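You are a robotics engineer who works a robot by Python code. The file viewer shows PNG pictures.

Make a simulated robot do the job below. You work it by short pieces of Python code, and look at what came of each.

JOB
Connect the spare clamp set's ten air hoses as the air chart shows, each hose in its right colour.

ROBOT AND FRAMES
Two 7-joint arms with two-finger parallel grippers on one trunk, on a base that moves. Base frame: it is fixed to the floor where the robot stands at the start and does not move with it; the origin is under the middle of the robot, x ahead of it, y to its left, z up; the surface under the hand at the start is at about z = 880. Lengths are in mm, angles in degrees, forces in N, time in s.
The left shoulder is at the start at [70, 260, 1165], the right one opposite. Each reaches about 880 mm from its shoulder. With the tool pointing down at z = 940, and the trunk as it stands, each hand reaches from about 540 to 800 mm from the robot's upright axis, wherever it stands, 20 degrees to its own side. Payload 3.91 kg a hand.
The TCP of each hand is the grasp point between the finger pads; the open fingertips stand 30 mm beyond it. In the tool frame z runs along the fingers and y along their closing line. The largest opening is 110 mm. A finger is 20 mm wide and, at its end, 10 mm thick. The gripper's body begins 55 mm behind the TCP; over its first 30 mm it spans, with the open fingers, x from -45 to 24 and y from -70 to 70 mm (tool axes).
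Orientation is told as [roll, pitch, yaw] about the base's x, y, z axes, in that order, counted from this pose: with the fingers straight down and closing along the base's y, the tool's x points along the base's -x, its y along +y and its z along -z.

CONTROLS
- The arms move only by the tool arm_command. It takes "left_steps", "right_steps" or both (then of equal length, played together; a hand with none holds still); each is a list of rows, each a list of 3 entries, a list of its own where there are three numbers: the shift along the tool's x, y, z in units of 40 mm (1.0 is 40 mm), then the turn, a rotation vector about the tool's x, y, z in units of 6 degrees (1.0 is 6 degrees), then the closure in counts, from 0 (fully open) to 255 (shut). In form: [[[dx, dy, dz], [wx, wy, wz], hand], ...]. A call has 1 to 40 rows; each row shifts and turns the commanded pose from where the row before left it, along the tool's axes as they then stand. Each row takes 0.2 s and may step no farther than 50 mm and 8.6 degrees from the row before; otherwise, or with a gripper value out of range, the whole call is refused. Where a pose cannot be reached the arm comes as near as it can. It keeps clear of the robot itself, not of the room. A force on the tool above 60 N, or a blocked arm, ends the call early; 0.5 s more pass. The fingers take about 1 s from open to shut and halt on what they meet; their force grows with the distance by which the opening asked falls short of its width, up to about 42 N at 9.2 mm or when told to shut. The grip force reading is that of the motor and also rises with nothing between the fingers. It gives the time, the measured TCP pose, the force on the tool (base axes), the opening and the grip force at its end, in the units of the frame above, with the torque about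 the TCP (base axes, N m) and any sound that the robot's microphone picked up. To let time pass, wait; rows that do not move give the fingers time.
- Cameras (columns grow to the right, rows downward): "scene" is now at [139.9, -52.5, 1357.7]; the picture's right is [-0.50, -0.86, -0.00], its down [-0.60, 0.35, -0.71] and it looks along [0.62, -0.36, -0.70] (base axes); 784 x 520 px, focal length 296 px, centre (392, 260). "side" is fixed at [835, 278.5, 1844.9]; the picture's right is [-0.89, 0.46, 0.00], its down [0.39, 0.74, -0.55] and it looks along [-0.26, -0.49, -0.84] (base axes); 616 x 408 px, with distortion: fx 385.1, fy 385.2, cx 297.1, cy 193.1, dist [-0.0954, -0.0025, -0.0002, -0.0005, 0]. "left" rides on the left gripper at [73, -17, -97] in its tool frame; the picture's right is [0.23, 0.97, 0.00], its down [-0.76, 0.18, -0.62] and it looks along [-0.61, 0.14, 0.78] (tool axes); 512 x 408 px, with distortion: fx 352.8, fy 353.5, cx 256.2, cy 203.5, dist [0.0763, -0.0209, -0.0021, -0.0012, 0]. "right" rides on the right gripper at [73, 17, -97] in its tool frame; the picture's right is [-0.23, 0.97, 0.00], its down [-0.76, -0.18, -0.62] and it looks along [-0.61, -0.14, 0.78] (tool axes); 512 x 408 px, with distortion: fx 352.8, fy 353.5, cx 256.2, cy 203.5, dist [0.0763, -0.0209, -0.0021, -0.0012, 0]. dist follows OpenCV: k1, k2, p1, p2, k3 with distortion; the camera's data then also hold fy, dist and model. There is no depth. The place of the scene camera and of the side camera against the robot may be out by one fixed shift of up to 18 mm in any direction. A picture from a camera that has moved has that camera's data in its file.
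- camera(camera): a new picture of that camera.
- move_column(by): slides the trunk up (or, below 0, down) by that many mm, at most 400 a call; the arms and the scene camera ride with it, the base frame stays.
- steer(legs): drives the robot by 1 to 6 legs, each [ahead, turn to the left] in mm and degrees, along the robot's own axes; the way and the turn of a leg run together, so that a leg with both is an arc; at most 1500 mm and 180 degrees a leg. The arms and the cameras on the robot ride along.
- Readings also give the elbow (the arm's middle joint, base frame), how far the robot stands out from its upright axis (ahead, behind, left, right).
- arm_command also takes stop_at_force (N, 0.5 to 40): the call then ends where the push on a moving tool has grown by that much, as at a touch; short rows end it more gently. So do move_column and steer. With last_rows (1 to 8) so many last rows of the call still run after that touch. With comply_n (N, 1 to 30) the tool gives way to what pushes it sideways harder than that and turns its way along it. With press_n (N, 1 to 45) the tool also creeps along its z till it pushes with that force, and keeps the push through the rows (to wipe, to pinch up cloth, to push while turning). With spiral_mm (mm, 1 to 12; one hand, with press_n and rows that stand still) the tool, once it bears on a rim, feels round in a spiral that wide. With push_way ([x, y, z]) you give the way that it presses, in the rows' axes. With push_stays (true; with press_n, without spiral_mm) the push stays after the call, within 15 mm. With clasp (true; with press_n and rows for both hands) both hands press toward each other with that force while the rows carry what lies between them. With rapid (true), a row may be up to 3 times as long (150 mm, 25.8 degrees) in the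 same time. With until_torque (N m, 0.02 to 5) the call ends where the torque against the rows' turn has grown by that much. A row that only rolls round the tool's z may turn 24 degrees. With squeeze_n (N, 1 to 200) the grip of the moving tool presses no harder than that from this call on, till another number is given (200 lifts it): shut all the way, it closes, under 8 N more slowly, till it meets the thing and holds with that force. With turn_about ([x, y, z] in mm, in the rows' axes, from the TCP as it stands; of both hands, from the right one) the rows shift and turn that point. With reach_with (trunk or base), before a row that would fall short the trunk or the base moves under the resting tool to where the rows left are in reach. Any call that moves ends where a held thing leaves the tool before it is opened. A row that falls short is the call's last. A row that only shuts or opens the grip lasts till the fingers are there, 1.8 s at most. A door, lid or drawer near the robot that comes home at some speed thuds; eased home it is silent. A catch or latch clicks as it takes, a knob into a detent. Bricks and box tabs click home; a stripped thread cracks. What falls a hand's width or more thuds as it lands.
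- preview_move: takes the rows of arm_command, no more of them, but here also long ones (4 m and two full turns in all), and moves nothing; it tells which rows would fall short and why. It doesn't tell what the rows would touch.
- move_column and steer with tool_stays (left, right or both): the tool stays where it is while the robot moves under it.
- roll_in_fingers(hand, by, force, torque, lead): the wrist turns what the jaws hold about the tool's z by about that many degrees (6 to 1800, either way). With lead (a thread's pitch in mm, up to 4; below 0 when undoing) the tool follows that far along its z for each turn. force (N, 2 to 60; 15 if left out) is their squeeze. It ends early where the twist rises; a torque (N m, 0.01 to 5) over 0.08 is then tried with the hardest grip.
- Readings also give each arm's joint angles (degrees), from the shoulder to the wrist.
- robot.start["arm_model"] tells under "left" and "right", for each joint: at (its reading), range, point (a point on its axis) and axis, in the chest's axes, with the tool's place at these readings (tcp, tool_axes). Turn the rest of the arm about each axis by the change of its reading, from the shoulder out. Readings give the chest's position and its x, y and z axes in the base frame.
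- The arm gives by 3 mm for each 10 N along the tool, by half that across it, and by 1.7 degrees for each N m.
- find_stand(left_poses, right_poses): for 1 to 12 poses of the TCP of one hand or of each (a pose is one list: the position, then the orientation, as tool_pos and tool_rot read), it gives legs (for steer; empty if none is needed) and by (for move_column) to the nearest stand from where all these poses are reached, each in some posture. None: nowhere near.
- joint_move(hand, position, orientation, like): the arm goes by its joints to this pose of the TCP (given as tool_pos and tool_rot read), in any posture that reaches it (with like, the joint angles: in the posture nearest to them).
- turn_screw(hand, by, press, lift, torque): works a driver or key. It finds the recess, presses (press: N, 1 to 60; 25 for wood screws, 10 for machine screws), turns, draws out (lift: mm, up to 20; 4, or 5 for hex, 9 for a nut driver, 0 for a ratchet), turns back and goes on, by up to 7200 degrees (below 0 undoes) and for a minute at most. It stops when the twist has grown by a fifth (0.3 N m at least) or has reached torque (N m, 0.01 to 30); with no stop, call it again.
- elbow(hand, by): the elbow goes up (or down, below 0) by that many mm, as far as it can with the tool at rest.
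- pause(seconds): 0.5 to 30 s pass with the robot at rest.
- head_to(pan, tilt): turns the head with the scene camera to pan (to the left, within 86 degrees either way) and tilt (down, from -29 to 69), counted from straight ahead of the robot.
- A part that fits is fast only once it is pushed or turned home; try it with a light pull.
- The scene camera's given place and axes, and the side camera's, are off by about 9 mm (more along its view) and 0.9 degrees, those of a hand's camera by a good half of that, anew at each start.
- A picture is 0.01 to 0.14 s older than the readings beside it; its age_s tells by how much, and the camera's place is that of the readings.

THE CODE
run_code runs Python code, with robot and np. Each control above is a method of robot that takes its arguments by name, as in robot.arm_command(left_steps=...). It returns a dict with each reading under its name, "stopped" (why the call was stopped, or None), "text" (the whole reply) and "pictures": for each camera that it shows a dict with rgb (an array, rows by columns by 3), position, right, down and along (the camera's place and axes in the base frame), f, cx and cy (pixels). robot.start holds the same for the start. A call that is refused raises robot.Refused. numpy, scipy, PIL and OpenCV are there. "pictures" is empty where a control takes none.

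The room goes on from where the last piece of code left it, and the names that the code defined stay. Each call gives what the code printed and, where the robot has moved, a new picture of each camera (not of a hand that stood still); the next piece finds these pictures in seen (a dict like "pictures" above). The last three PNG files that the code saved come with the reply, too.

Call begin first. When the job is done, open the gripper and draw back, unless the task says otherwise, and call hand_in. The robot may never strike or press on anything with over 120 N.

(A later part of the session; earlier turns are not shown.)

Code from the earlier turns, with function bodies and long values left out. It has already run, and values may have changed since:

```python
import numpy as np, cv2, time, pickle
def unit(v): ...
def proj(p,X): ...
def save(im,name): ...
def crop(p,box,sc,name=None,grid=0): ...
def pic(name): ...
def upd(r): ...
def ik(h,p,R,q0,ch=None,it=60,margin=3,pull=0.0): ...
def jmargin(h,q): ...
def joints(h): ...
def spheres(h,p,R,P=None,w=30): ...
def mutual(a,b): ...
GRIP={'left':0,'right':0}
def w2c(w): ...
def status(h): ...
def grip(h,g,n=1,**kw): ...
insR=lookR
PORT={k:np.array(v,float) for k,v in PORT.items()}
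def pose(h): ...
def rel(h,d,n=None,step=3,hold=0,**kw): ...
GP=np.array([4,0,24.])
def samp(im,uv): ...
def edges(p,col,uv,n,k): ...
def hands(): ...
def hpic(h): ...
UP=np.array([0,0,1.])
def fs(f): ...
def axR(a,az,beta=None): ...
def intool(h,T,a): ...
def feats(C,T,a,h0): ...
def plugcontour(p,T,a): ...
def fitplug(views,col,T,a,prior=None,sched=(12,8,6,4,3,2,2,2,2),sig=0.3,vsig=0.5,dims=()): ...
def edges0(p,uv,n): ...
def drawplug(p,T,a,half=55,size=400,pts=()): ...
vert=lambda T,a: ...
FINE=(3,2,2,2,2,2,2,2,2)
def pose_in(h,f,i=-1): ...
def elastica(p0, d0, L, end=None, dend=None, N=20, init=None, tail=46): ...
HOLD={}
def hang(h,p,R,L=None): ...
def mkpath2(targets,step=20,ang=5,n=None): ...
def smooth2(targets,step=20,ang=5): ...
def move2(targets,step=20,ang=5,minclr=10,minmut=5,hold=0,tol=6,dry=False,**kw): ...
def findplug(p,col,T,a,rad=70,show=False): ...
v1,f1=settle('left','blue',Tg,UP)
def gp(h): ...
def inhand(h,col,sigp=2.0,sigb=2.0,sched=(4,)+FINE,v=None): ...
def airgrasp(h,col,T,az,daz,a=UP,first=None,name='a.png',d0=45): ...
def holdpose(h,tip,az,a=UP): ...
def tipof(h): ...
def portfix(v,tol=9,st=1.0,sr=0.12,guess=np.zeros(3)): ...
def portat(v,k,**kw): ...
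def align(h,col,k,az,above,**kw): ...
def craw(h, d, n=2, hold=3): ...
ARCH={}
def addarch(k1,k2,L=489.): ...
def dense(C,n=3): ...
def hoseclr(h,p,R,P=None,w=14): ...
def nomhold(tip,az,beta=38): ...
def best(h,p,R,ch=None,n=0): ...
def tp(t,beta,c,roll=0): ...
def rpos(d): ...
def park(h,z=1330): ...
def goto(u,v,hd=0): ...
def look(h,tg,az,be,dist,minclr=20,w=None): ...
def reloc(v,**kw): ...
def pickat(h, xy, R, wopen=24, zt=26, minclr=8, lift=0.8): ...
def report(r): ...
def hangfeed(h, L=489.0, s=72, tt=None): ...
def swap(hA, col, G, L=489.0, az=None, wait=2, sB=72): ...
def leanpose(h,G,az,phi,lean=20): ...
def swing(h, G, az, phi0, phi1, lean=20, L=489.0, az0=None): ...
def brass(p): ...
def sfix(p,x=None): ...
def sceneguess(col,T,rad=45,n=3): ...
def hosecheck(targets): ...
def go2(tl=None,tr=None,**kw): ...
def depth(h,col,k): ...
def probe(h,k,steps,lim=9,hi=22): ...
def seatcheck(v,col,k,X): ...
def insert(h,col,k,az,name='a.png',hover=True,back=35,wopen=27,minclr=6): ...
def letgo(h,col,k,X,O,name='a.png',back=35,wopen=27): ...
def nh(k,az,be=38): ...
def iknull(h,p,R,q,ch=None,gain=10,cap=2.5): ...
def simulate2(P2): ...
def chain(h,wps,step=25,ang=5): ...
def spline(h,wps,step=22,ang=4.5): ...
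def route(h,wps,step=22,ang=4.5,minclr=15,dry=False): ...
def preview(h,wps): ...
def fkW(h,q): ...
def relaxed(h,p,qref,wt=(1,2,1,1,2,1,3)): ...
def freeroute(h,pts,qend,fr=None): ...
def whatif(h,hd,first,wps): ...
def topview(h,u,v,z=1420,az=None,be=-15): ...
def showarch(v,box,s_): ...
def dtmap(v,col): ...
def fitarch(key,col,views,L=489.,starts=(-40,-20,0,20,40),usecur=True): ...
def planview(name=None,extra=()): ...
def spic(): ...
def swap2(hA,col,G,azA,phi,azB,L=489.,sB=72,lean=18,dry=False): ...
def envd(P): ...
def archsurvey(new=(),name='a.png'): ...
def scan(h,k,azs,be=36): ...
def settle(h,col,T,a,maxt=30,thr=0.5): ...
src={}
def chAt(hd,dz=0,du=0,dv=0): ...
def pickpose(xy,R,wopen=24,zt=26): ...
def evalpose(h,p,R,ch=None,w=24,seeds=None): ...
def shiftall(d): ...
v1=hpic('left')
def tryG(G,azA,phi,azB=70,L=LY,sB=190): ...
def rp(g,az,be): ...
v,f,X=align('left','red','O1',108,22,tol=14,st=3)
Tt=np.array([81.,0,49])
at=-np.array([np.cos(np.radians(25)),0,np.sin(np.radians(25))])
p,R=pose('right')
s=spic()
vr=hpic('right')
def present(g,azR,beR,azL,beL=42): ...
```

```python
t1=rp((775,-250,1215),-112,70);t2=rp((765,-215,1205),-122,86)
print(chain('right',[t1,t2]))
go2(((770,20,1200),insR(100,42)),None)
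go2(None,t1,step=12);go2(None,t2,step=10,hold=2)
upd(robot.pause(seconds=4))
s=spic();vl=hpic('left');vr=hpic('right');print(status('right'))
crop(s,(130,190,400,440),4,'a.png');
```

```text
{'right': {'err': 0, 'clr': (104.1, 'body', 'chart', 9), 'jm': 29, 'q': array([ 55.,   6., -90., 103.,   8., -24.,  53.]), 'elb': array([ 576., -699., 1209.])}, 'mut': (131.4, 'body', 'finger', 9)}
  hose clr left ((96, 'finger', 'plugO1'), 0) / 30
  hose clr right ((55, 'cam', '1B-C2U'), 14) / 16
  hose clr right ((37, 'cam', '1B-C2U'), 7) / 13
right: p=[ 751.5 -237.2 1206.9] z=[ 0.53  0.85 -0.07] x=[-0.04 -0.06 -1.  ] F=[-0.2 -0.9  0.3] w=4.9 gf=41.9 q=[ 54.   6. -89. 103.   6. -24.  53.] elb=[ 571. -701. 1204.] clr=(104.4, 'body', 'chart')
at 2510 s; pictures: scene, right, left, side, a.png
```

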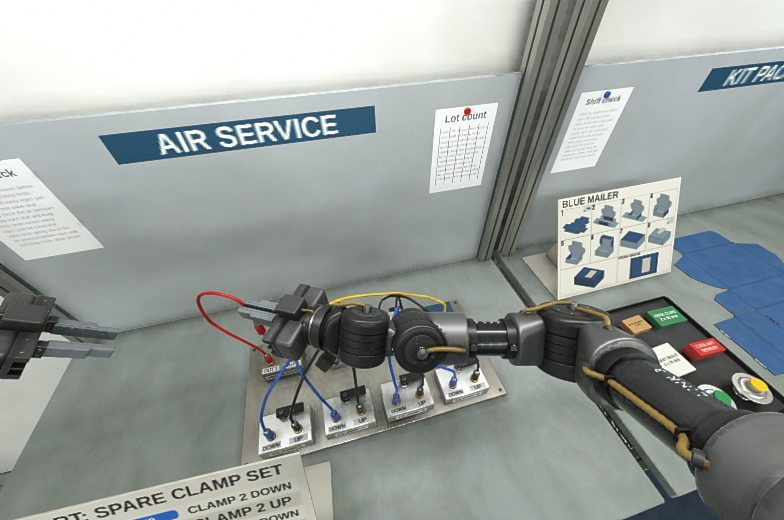

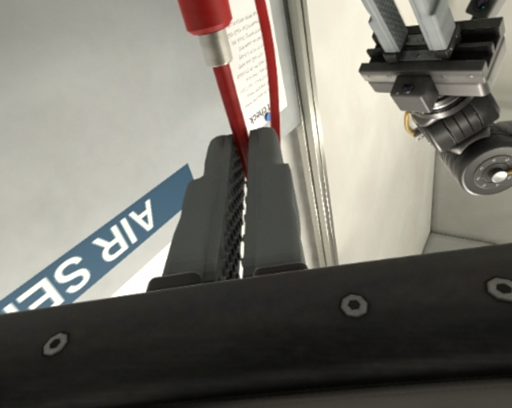

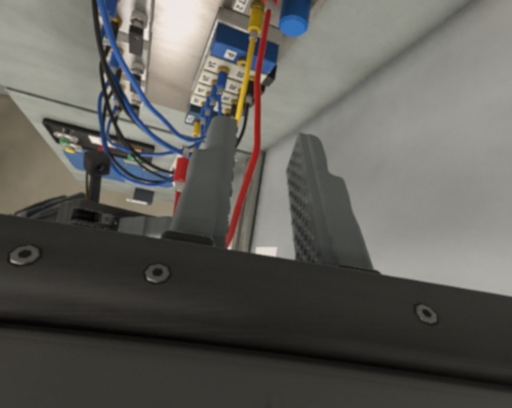

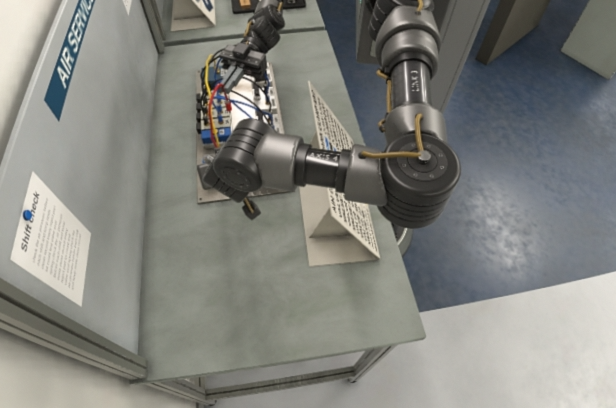

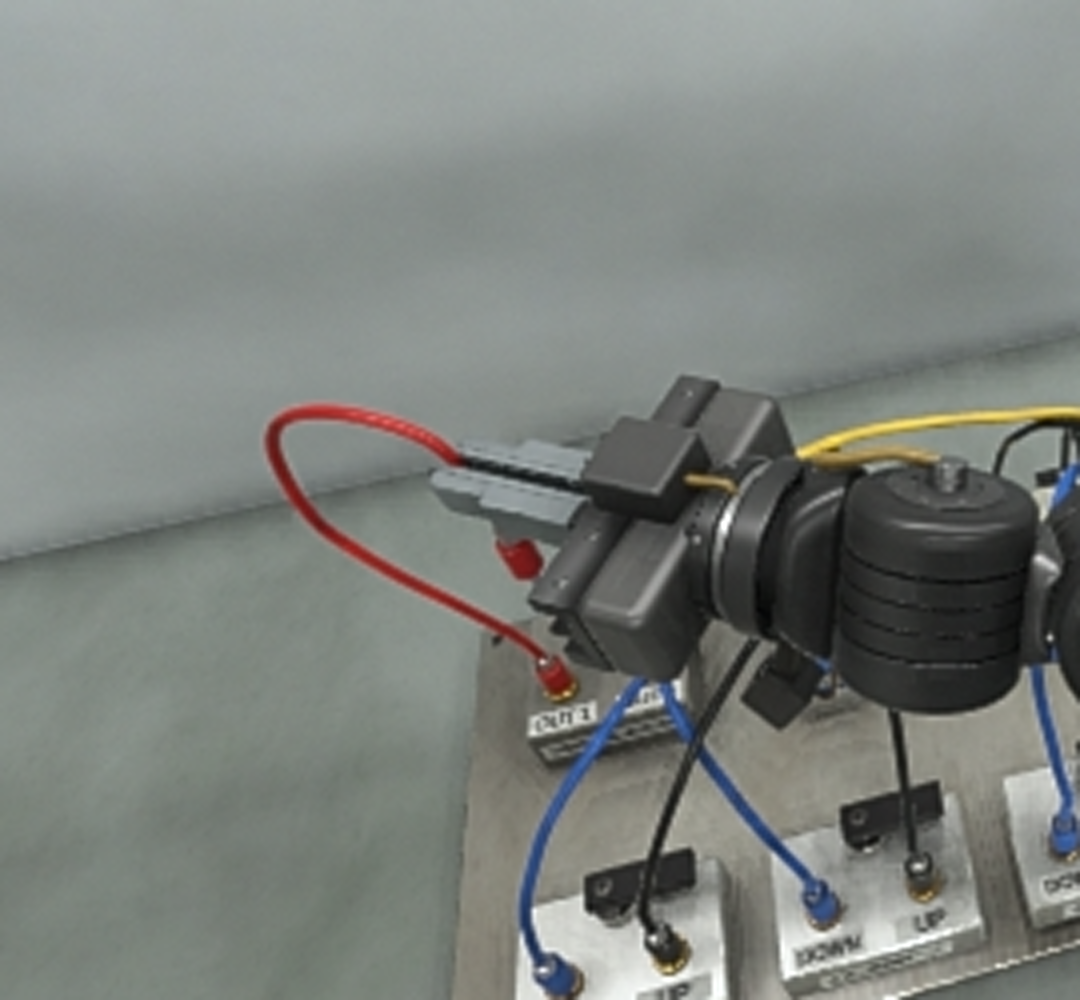

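```python
go2(None,rp((738,-190,1197),-130,86),step=8,hold=2)
pr,Rr=pose('right');Tb=pr+Rr@np.array([86.,0,29]);print(Tb)
GRIP['left']=w2c(50)
R=axR(UP,118,45);t=(Tb+24*UP-R@GP-R[:,2]*75,R)
go2(t,None,dry=True);go2(t,None,hold=2)
v1,f1=settle('left','red',Tb,UP)
save(drawplug(v1,f1['T'],f1['a'],90,500),'b.png')
s=spic();crop(s,(100,190,370,440),4,'a.png');print(status('left'))
```

```text
hose clr right ((41, 'cam', '2B-C1U'), 0) / 10
[ 736.17 -192.37 1111.1 ]
  hose clr left ((131, 'finger', '2A-C1D'), 26) / 29
{'left': {'err': 10.7, 'clr': (81.9, 'cam', 'chart', 15), 'jm': 1, 'q': array([-24., 115., -15., 143.,  -0., -10.,  81.]), 'elb': array([ 574.,  202., 1555.])}, 'mut': (31.4, 'finger', 'finger', 15)}
  hose clr left ((131, 'finger', '2A-C1D'), 26) / 29
Traceback (most recent call last):
  File "code179", line 5, in <module>
    go2(t,None,dry=True);go2(t,None,hold=2)
                         ~~~^^^^^^^^^^^^^^^
  File "code56", line 7, in go2
    T={h:t for h,t in(('left',tl),('right',tr)) if t is not None};hosecheck(T);return move2(T,**kw)
                                                                                      ~~~~~^^^^^^^^
  File "code37", line 36, in move2
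    if sm['mut'][0]<minmut or any(sm[h]['clr'][0]<minclr or sm[h]['err']>8 for h in P2): raise Stop('check: '+str(sm))
                                                                                         ^^^^^^^^^^^^^^^^^^^^^^^^^^^^^
Stop: check: {'left': {'err': 10.7, 'clr': (81.9, 'cam', 'chart', 15), 'jm': 1, 'q': array([-24., 115., -15., 143.,  -0., -10.,  81.]), 'elb': array([ 574.,  202., 1555.])}, 'mut': (31.4, 'finger', 'finger', 15)}
at 2513 s; pictures: scene, right, side
```

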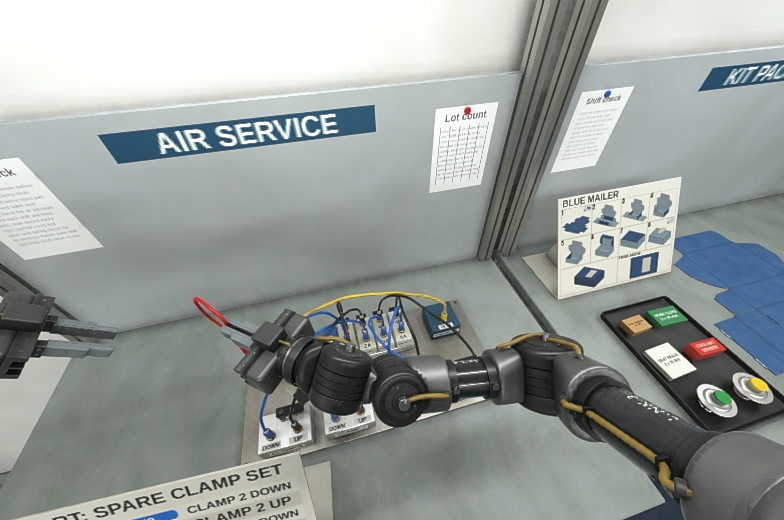

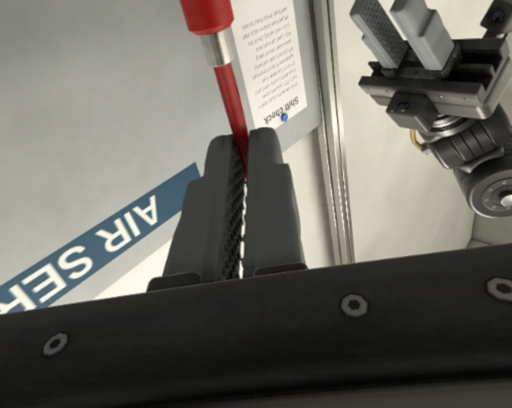

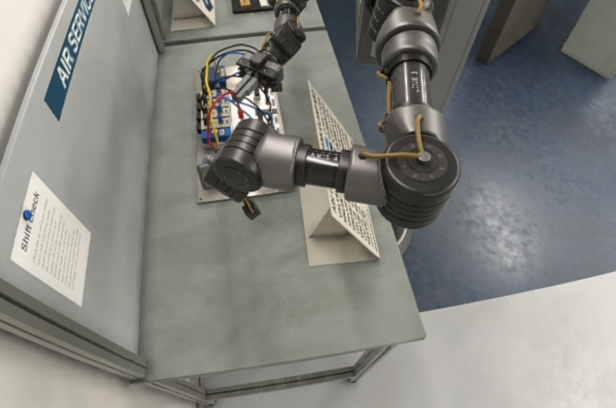

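```python
print(status('left'))
for az,d0 in ((108,70),(100,70),(88,80),(80,90)):
    R=axR(UP,az,45);t=(Tb+24*UP-R@GP-R[:,2]*d0,R)
    R2=axR(UP,100,42);t2=(Tb+24*UP-R2@GP,R2)
    print(az,chain('left',[t]),'\n   ',chain('left',[t,t2]))
sd=pic('side');crop(sd,(170,40,330,180),6,'a.png');
```

```text
left: p=[ 770.    20.3 1200.4] z=[ 0.12 -0.66 -0.74] x=[-0.13  0.73 -0.67] F=[ 0.  -0.1 -0.3] w=24.3 gf=0.1 q=[  98.   94. -101.  110.  -58.   29.   48.] elb=[ 500.  257. 1421.] clr=(149.1, 'body', 'chart')
108 {'left': {'err': 0, 'clr': (100.0, 'cam', 'chart', 6), 'jm': 5, 'q': array([  95.,   89., -104.,  139.,  -39.,    0.,   80.]), 'elb': array([ 534.,  245., 1422.])}, 'mut': (28.9, 'finger', 'finger', 6)} 
    {'left': {'err': 0, 'clr': (100.0, 'cam', 'chart', 6), 'jm': 5, 'q': array([  88.,   75., -107.,  132.,  -35.,   -3.,   74.]), 'elb': array([ 613.,  204., 1414.])}, 'mut': (18.1, 'finger', 'finger', 9)}
100 {'left': {'err': 0, 'clr': (119.7, 'cam', 'chart', 6), 'jm': 10, 'q': array([  95.,   87., -103.,  134.,  -41.,    9.,   73.]), 'elb': array([ 546.,  240., 1424.])}, 'mut': (29.4, 'finger', 'finger', 6)} 
    {'left': {'err': 0, 'clr': (105.7, 'body', 'chart', 9), 'jm': 10, 'q': array([  88.,   75., -106.,  132.,  -35.,   -3.,   74.]), 'elb': array([ 613.,  204., 1413.])}, 'mut': (18.1, 'finger', 'finger', 9)}
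88 {'left': {'err': 0, 'clr': (144.9, 'body', 'chart', 5), 'jm': 18, 'q': array([  96.,   83., -101.,  126.,  -47.,   22.,   61.]), 'elb': array([ 567.,  231., 1428.])}, 'mut': (36.5, 'finger', 'finger', 5)} 
    {'left': {'err': 0, 'clr': (105.7, 'body', 'chart', 9), 'jm': 12, 'q': array([  87.,   75., -105.,  132.,  -36.,   -3.,   74.]), 'elb': array([ 612.,  205., 1411.])}, 'mut': (18.1, 'finger', 'finger', 9)}
80 {'left': {'err': 0, 'clr': (151.1, 'body', 'chart', 0), 'jm': 24, 'q': array([  97.,   80., -100.,  120.,  -52.,   30.,   53.]), 'elb': array([ 586.,  221., 1432.])}, 'mut': (44.5, 'finger', 'finger', 5)} 
    {'left': {'err': 0, 'clr': (105.7, 'body', 'chart', 10), 'jm': 12, 'q': array([  85.,   75., -103.,  132.,  -36.,   -3.,   74.]), 'elb': array([ 612.,  205., 1409.])}, 'mut': (17.7, 'finger', 'finger', 9)}
at 2514 s; pictures: a.png
```

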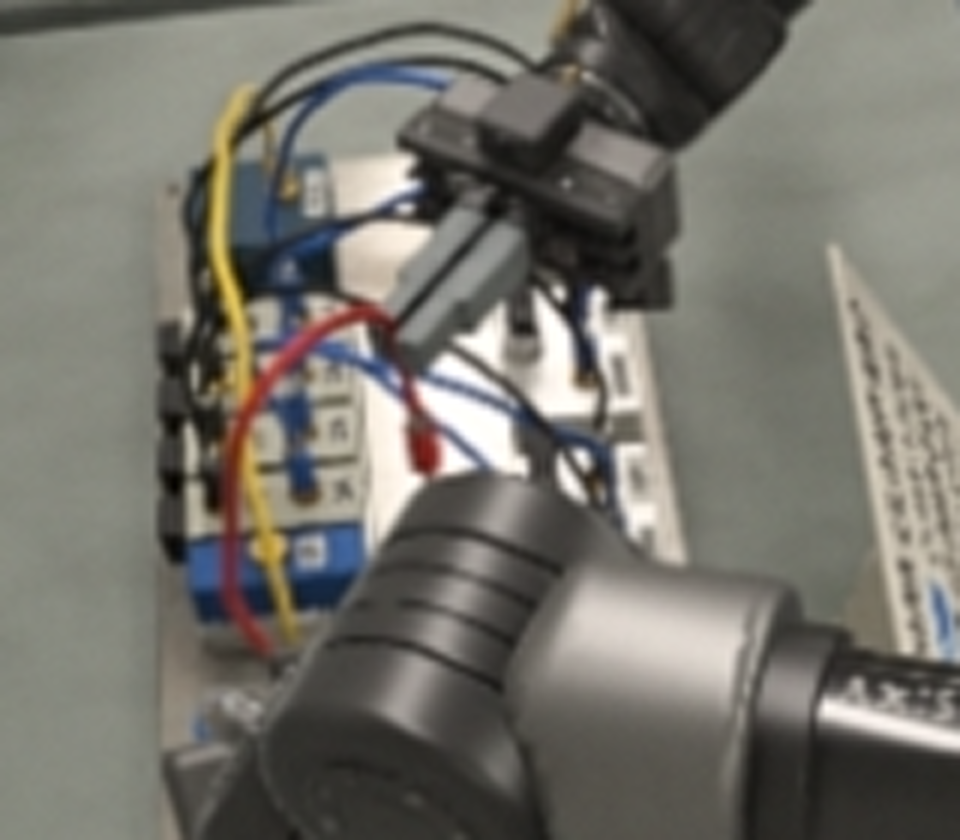

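```python
R=axR(UP,80,45);go2((Tb+24*UP-R@GP-R[:,2]*90,R),None,hold=2)
v1,f1=settle('left','red',Tb,UP)
R=axR(UP,104,45);go2((f1['T']+24*UP-R@GP-R[:,2]*60,R),None,step=12,ang=4,hold=2)
v2,f2=settle('left','red',f1['T'],f1['a'])
f=fitplug([v1,v2],'red',f2['T'],f2['a'],sched=(8,6,4)+FINE,vsig=0.7);print(fs(f),f['D'].round(1))
save(np.hstack([drawplug(v,f['T']+d,f['a'],80,500) for v,d in zip((v1,v2),f['D'])]),'a.png')
sd=pic('side');crop(sd,(170,40,330,180),6,'b.png');print(status('left'))
```

```text
hose clr left ((154, 'finger', '1A-C2D'), 22) / 24
  settled 12s spread 0.10 score 1.16 T=[ 735.5 -196.4 1114. ] a=[-0.   -0.01  1.  ] n=[63] med=0.13 inl=0.95
  hose clr left ((119, 'finger', '2A-C1D'), 15) / 16
  settled 11s spread 0.11 score 1.14 T=[ 735.8 -194.1 1115.4] a=[0.02 0.01 1.  ] n=[56] med=0.2 inl=0.89
T=[ 735.5 -192.7 1116.7] a=[0.01 0.04 1.  ] n=[62, 57] med=0.15 inl=0.91 [[ 0.2 -0.1  0. ]
 [-0.2  0.1 -0. ]]
left: p=[ 722.1 -141.8 1200. ] z=[ 0.17 -0.69 -0.71] x=[-0.17  0.69 -0.71] F=[-0.3  0.4  0.3] w=50.3 gf=0.1 q=[ 88.  86. -99. 137. -38.   2.  76.] elb=[ 556.  233. 1423.] clr=(108.6, 'cam', 'chart')
at 2543 s; pictures: scene, left, side, a.png, b.png
```

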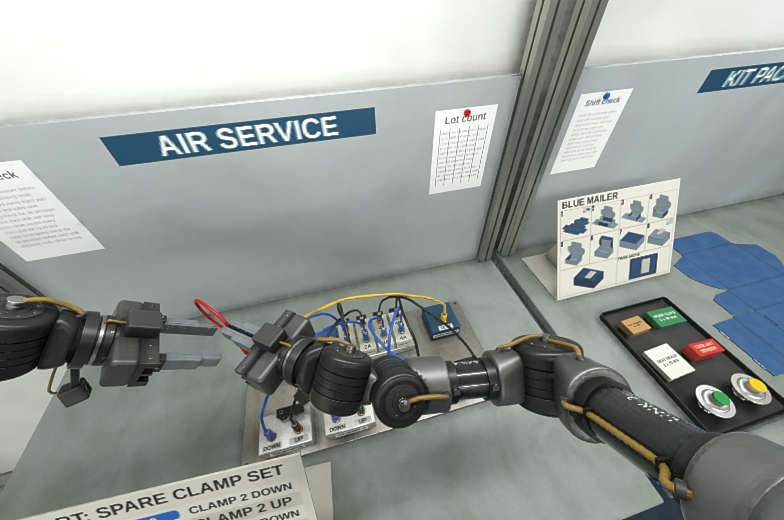

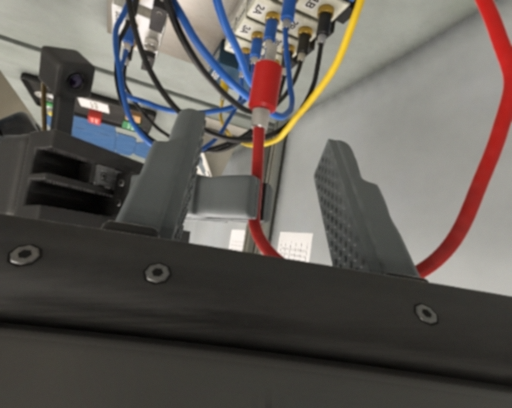

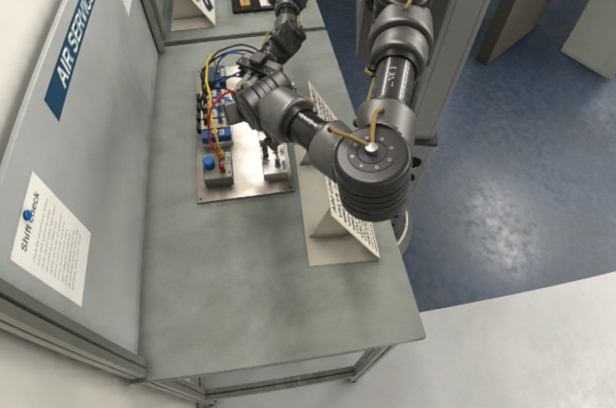

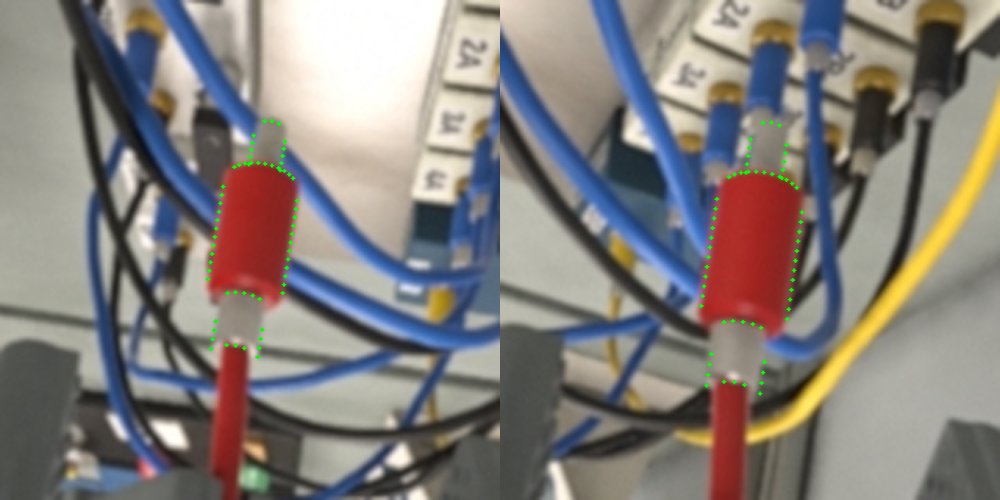

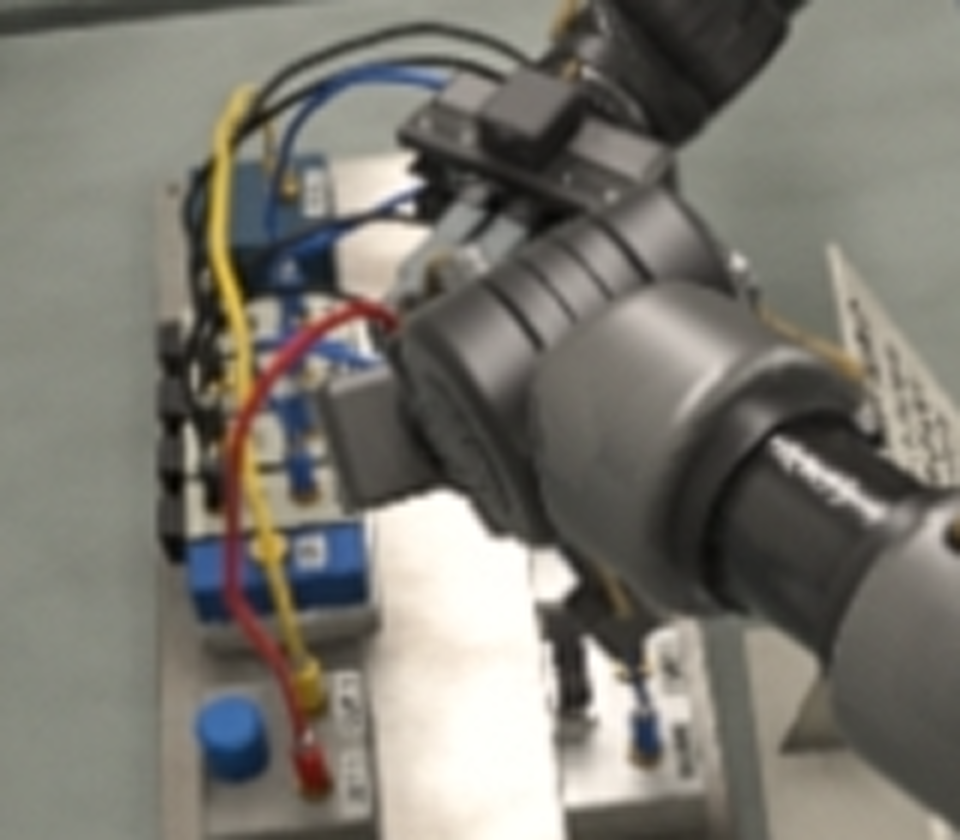

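```python
h='left';col='red';V=[v1,v2]
R=axR(f['a'],98,42);G=f['T']+f['D'][-1]+24*f['a'];GRIP[h]=w2c(32)
move2({h:(G-R@gp(h)-R[:,2]*30,R)},step=8,ang=3,hold=2,minmut=5);V.append(hpic(h))
f=fitplug(V,col,f['T'],f['a'],sched=(6,4)+FINE,vsig=0.7);print(fs(f),np.abs(f['D']).max().round(1))
R=axR(f['a'],98,42);G=f['T']+f['D'][-1]+24*f['a']
move2({h:(G-R@gp(h),R)},step=6,ang=3,hold=2,minmut=3);V.append(hpic(h))
f=fitplug(V,col,f['T'],f['a'],sched=(6,4)+FINE,vsig=0.7);print(fs(f),np.abs(f['D']).max().round(1));Tt_,at_=pose_in(h,f)
O=[drawplug(v,f['T']+d,f['a'],70,380) for v,d in zip(V[2:],f['D'][2:])];err=Tt_+24*at_-gp(h);print(err,status('left'),status('right'))
if np.linalg.norm(err)<4 and f['inl']>0.6 and f['n'][-1]>=20:
    rel(h,pose(h)[1]@err,hold=1);grip(h,255,n=6);at_[1]=0;at_=unit(at_);HOLD[h]=(gp(h)-24*at_,at_)
    v,f_,HOLD[h]=inhand(h,col);O.append(drawplug(v,f_['T'],f_['a'],70,380));print(status(h))
save(np.hstack(O),'a.png')
```

```text
T=[ 735.9 -193.2 1116.3] a=[0.   0.02 1.  ] n=[64, 56, 61] med=0.18 inl=0.93 0.4
T=[ 736.  -193.4 1116. ] a=[0.   0.01 1.  ] n=[64, 55, 61, 62] med=0.17 inl=0.93 0.4
  in tool: centre [ 4.45  0.95 24.67] beta 42.5 ay 0.001
[0.45 0.05 0.67] left: p=[ 733.7 -179.9 1161.2] z=[ 0.09 -0.68 -0.73] x=[-0.11  0.72 -0.68] F=[0.  0.9 0.9] w=32.2 gf=0.0 q=[  83.   76. -101.  132.  -36.   -1.   72.] elb=[ 613.  207. 1410.] clr=(109.1, 'body', 'chart') right: p=[ 721.5 -210.  1198.9] z=[ 0.64  0.77 -0.07] x=[-0.05 -0.05 -1.  ] F=[-0.2 -0.9 -1.1] w=4.9 gf=42.0 q=[ 46.   0. -92. 105.  20. -35.  39.] elb=[ 550. -657. 1172.] clr=(51.3, 'j6', 'chart')
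  inhand left: centre [ 4.32  1.16 23.83] beta 43.1 ay 0.001 tip [20.73  1.13 41.35] n=[42] med=0.16 inl=0.98
left: p=[ 733.7 -180.2 1160.4] z=[ 0.09 -0.68 -0.73] x=[-0.11  0.72 -0.68] F=[-0.3  0.  -0.2] w=13.5 gf=42.1 q=[  83.   75. -101.  132.  -36.   -1.   72.] elb=[ 615.  205. 1410.] clr=(108.7, 'body', 'chart')
at 2552 s; pictures: scene, left, side, a.png
```

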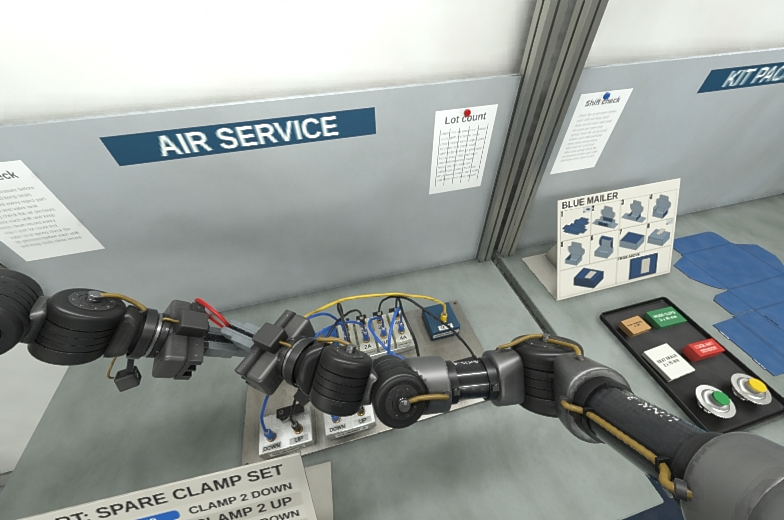

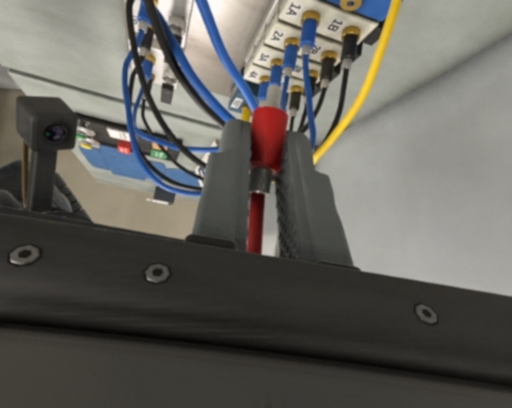

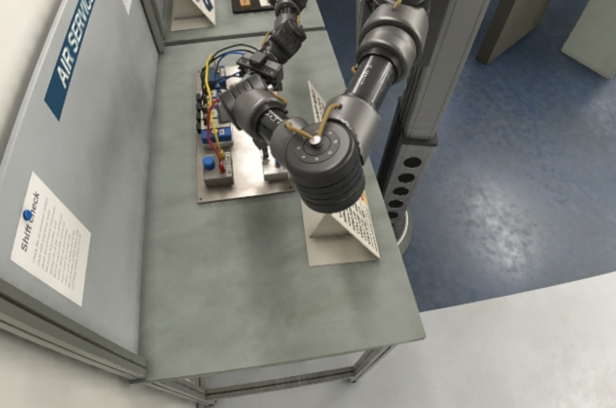

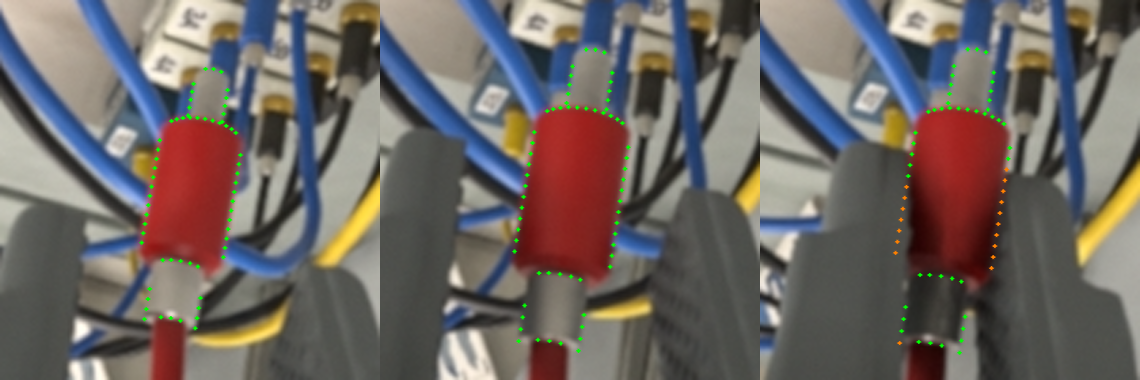

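```python
grip('right',w2c(15),n=4)
p,R=pose('right')
t1=(p-R[:,2]*25+[0,0,8],R);t2=((700,-310,1265),insR(-116,70));t3=((700,-520,1330),insR(-104,42))
print(chain('right',[t1,t2,t3]))
go2(None,t1,step=6,minmut=3);go2(None,t2,step=15);go2(None,t3)
print(status('left'));print(status('right'))
v,f_,HOLD['left']=inhand('left','red')
s=spic();crop(s,(100,190,400,450),3.6,'a.png');
```

```text
{'right': {'err': 0.1, 'clr': (51.7, 'cam', 'chart', 1), 'jm': 18, 'q': array([103.,  38., -88., 120., -50.,  15.,  94.]), 'elb': array([ 526., -893., 1504.])}, 'mut': (19.5, 'finger', 'finger', 0)}
  hose clr right ((54, 'cam', '2B-C1U'), 0) / 7
  hose clr right ((75, 'cam', '2B-C1U'), 0) / 18
  hose clr right ((103, 'cam', '4A-C3D'), 0) / 37
left: p=[ 733.7 -180.2 1160.4] z=[ 0.09 -0.68 -0.73] x=[-0.11  0.72 -0.68] F=[-0.2  0.   0.6] w=13.5 gf=42.0 q=[  83.   75. -101.  132.  -36.   -1.   72.] elb=[ 610.  206. 1413.] clr=(108.7, 'body', 'chart')
right: p=[ 700.1 -520.3 1330. ] z=[ 0.16  0.65 -0.74] x=[-0.18 -0.72 -0.67] F=[0.7 0.3 0. ] w=15.1 gf=0.1 q=[103.  38. -88. 121. -50.  15.  94.] elb=[ 523. -896. 1503.] clr=(278.9, 'body', 'wall')
  inhand left: centre [ 4.25  1.17 24.  ] beta 43.4 ay 0.000 tip [20.74  1.17 41.45] n=[44] med=0.2 inl=0.98
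at 2563 s; pictures: scene, right, side, a.png
```

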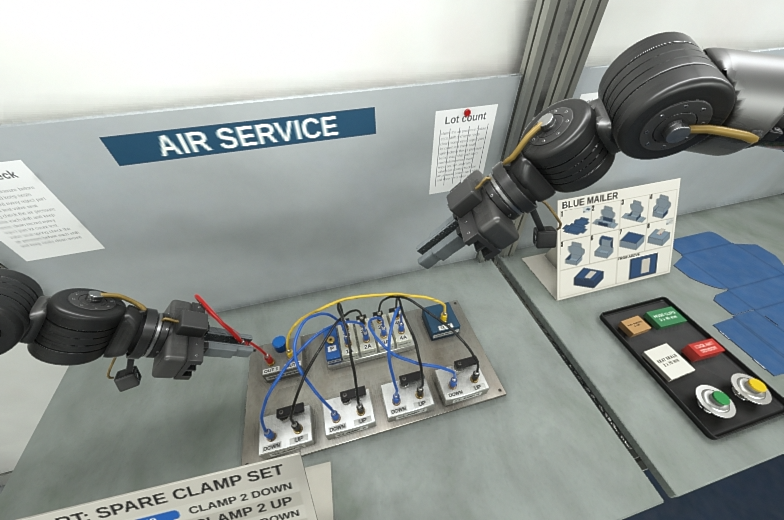

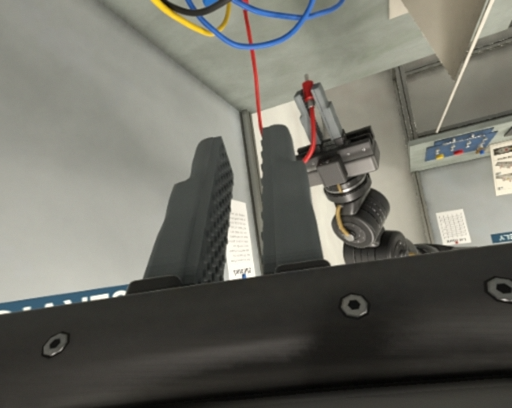

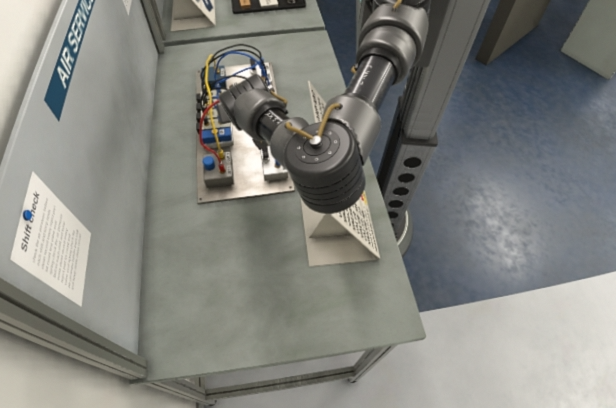

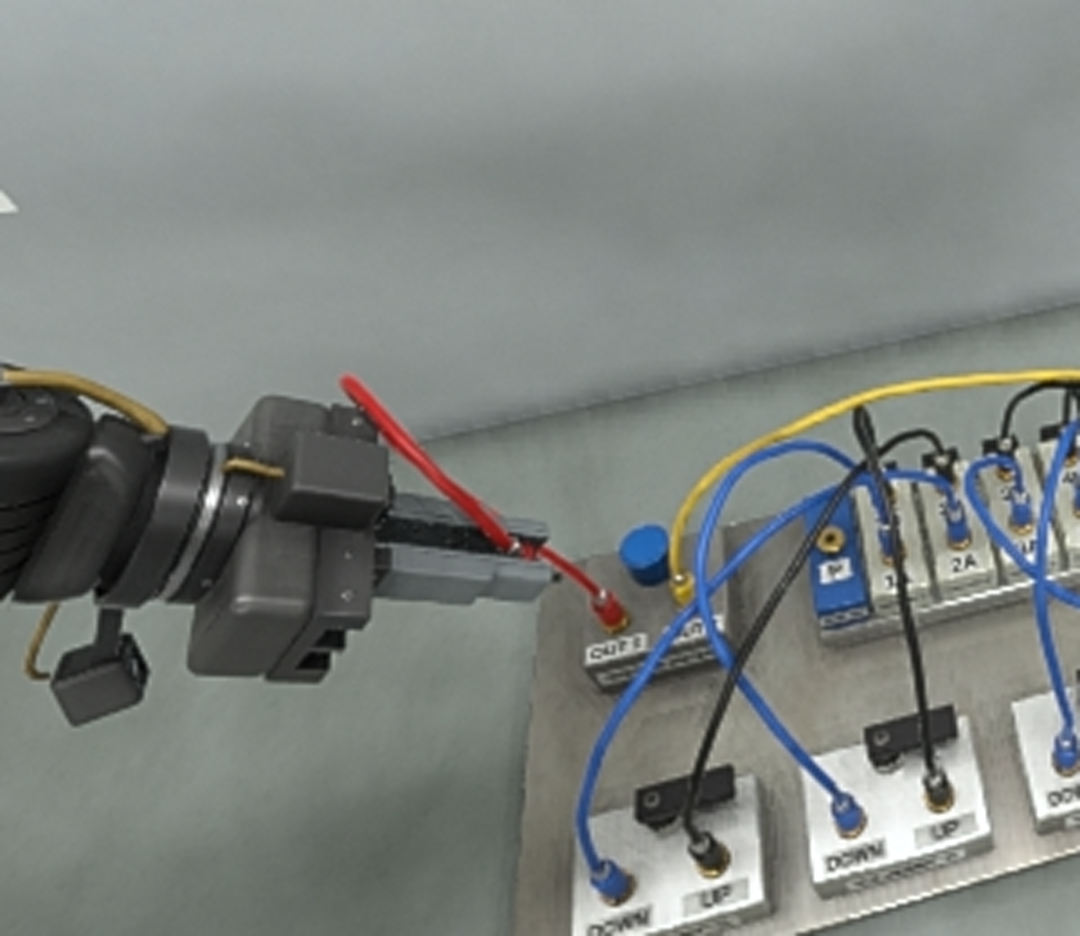

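```python
Tl,al=tipof('left');hp=Tl+84*al;print(Tl,al,hp)
Rr=insR(-130,84);pg=hp-Rr@[0,0,23];GRIP['right']=w2c(26)
go2(None,((700,-320,1265),insR(-116,70)))
go2(None,(pg-Rr[:,2]*35+[0,0,4],Rr),step=14,hold=2)
v=hpic('right');o=drawplug(v,Tl,al,150,700,[hp,Tl+70*al,Tl+100*al]);save(o,'a.png');print(status('right'))
```

```text
[ 736.55 -193.05 1115.89] [ 0.01 -0.01  1.  ] [ 736.98 -193.56 1199.89]
  hose clr right ((102, 'cam', '4A-C3D'), 34) / 37
  hose clr right ((83, 'cam', '1B-C2U'), 13) / 18
right: p=[ 700.  -237.5 1209.6] z=[ 0.64  0.76 -0.1 ] x=[-0.07 -0.08 -0.99] F=[-0.4  0.9  0. ] w=25.7 gf=0.1 q=[ 45.   4. -90. 113.  18. -40.  38.] elb=[ 538. -681. 1166.] clr=(46.3, 'cam', 'chart')
at 2571 s; pictures: scene, right, side, a.png
```

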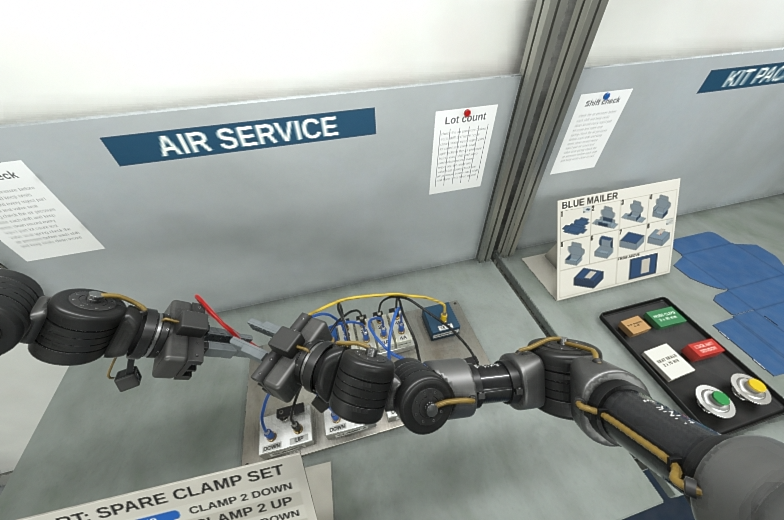

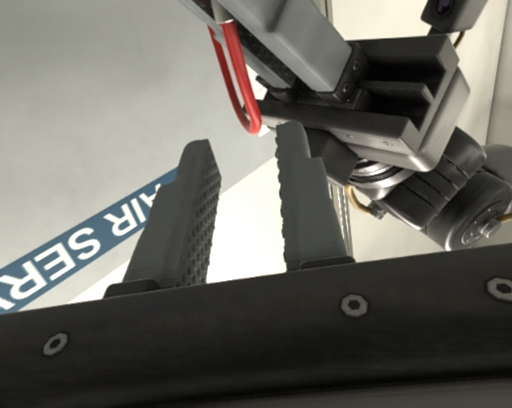

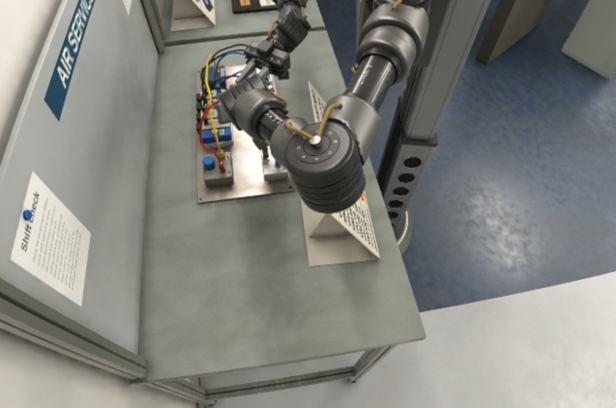

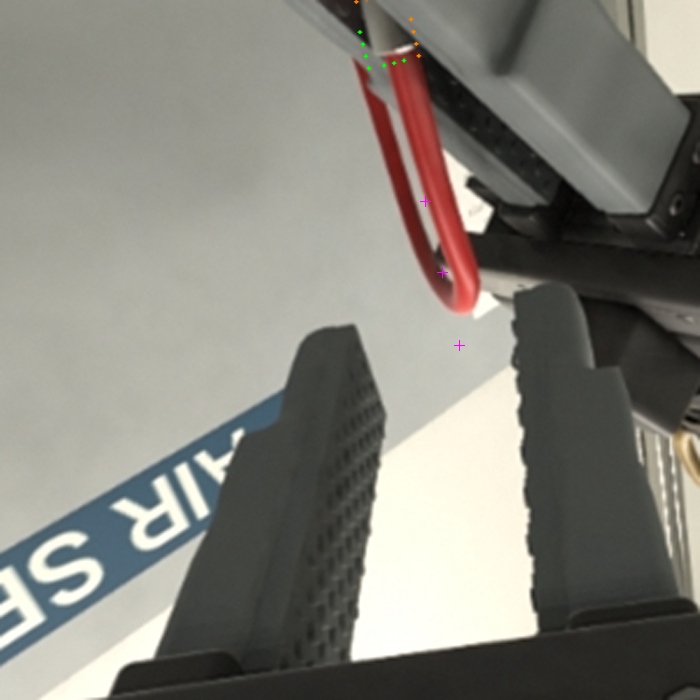

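```python
vl=hpic('left');vr=hpic('right');s=spic();sd=pic('side')
print(sd.keys(), src['sfix'][1], src['dtmap'][1])
PORT['tmp']=Tl+[0,0,12]
fitarch('tmp-O1','red',[vl,vr,s],starts=(-20,0,20),usecur=False)
C=ARCH.pop('tmp-O1');PORT.pop('tmp');print(C[:8].round(1))
def showC(v,C,box,sc):
    o=crop(v,box,sc);uv=(proj(v,C)-box[:2]+.5)*sc
    for q_ in uv: cv2.circle(o,(int(q_[0]),int(q_[1])),2,(0,255,0),-1)
    return o
save(np.hstack([showC(vr,C,np.array([150,0,350,200]),2.5),showC(vl,C,np.array([180,80,380,280]),2.5),showC(s,C,np.array([180,280,280,380]),5),showC(sd,C,np.array([180,80,280,180]),5)]),'a.png')
```

```text
dict_keys(['position', 'right', 'down', 'along', 'f', 'cx', 'cy', 'fy', 'dist', 'model', 'age_s', 'rgb']) def sfix(p,x=None):
    x=SX if x is None else x;q=dict(p);M=camR(p);q['position']=p['position']+x[:3]@M;M2=Rot.from_rotvec(np.radians(x[3:])).as_matrix()@M
    q['right'],q['down'],q['along']=M2;return q
 def dtmap(v,col):
    key='_dt'+col
    if key not in v:
        m=score(v,col)>(0.45 if col!='black' else 0.3);ins=ndi.distance_transform_edt(m);out=ndi.distance_transform_edt(~m)
        v[key]=cv2.GaussianBlur((out+np.clip(1.5-ins,0,1.5)*.6+(ins>9)*3).astype(np.float32),(0,0),1.0)
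    return v[key]

tmp-O1 28.1 [[745.0, -179.0, 1198.0], [784.0, -144.0, 1222.0], [828.0, -118.0, 1196.0], [843.0, -113.0, 1140.0], [833.0, -128.0, 1084.0], [820.0, -157.0, 1033.0]]
[[ 736.6 -193.  1161.9]
 [ 739.2 -188.  1180.9]
 [ 745.1 -179.1 1197.6]
 [ 754.7 -167.9 1210.8]
 [ 768.  -155.8 1219.3]
 [ 783.7 -144.1 1222.1]
 [ 800.2 -133.6 1218.9]
 [ 815.6 -124.9 1210. ]]
at 2571 s; pictures: a.png
```

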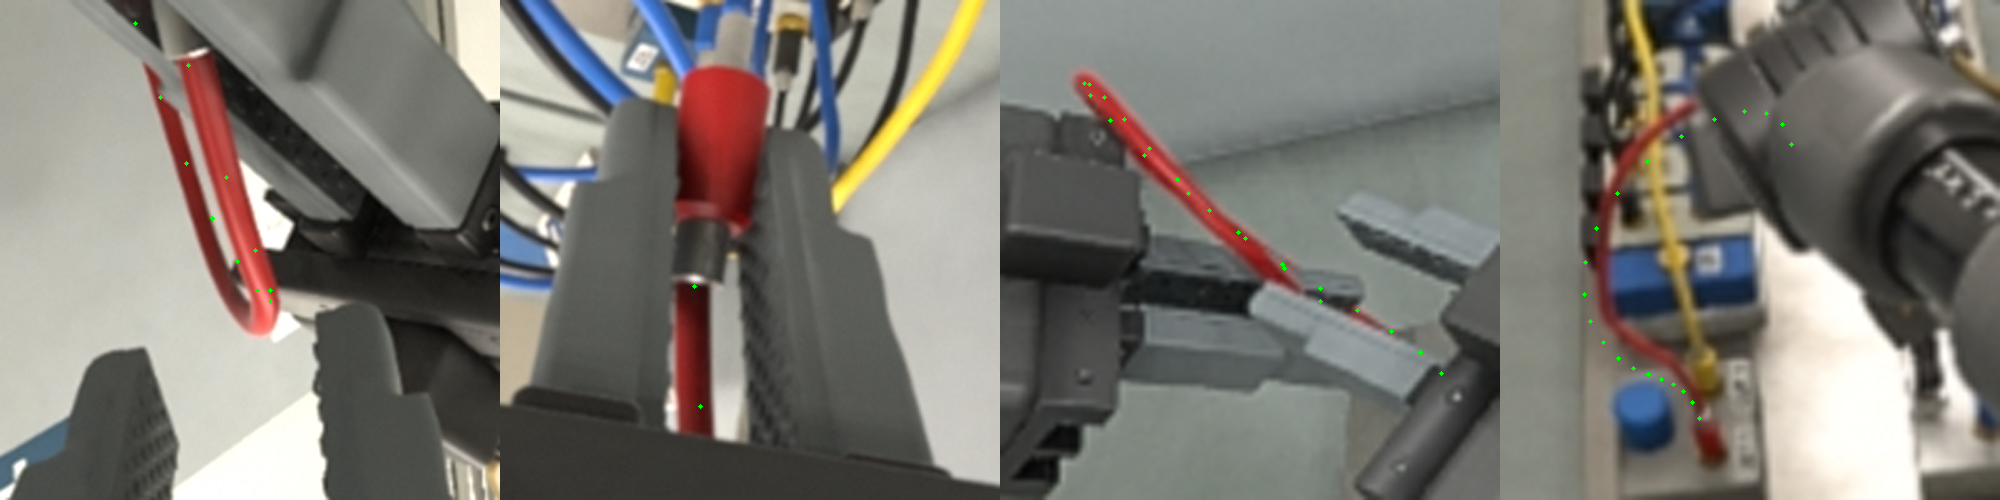

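```python
hp=Tl+87*al+Rr[:,1]*2.5+np.r_[Rr[:2,2],0]*4;pg=hp-Rr@[0,0,23];GRIP['right']=w2c(17)
move2({'right':(pg-Rr[:,2]*20,Rr)},step=6,hold=3,minmut=0)
v0=hpic('right')
r=rel('right',Rr[:,2]*20,n=7,hold=2,stop_at_force=3);print(r['stopped'])
v=hpic('right');vl=hpic('left');s=spic()
print(status('right'));print(status('left'))
save(np.hstack([crop(v0,(150,0,350,230),2.4),crop(v,(150,0,350,230),2.4),crop(s,(190,290,290,382),6)]),'a.png')
```

```text
None
right: p=[ 722.9 -206.5 1205.4] z=[ 0.64  0.76 -0.1 ] x=[-0.07 -0.08 -0.99] F=[-0.3 -0.3  0.2] w=16.8 gf=0.1 q=[ 46.  -0. -90. 106.  16. -38.  40.] elb=[ 553. -654. 1169.] clr=(57.3, 'j6', 'chart')
left: p=[ 733.7 -180.2 1160.4] z=[ 0.09 -0.68 -0.73] x=[-0.11  0.72 -0.68] F=[-0.2  0.3  0.3] w=13.5 gf=42.2 q=[  83.   75. -101.  132.  -36.   -1.   72.] elb=[ 610.  206. 1413.] clr=(108.7, 'body', 'chart')
at 2576 s; pictures: scene, right, side, a.png
```

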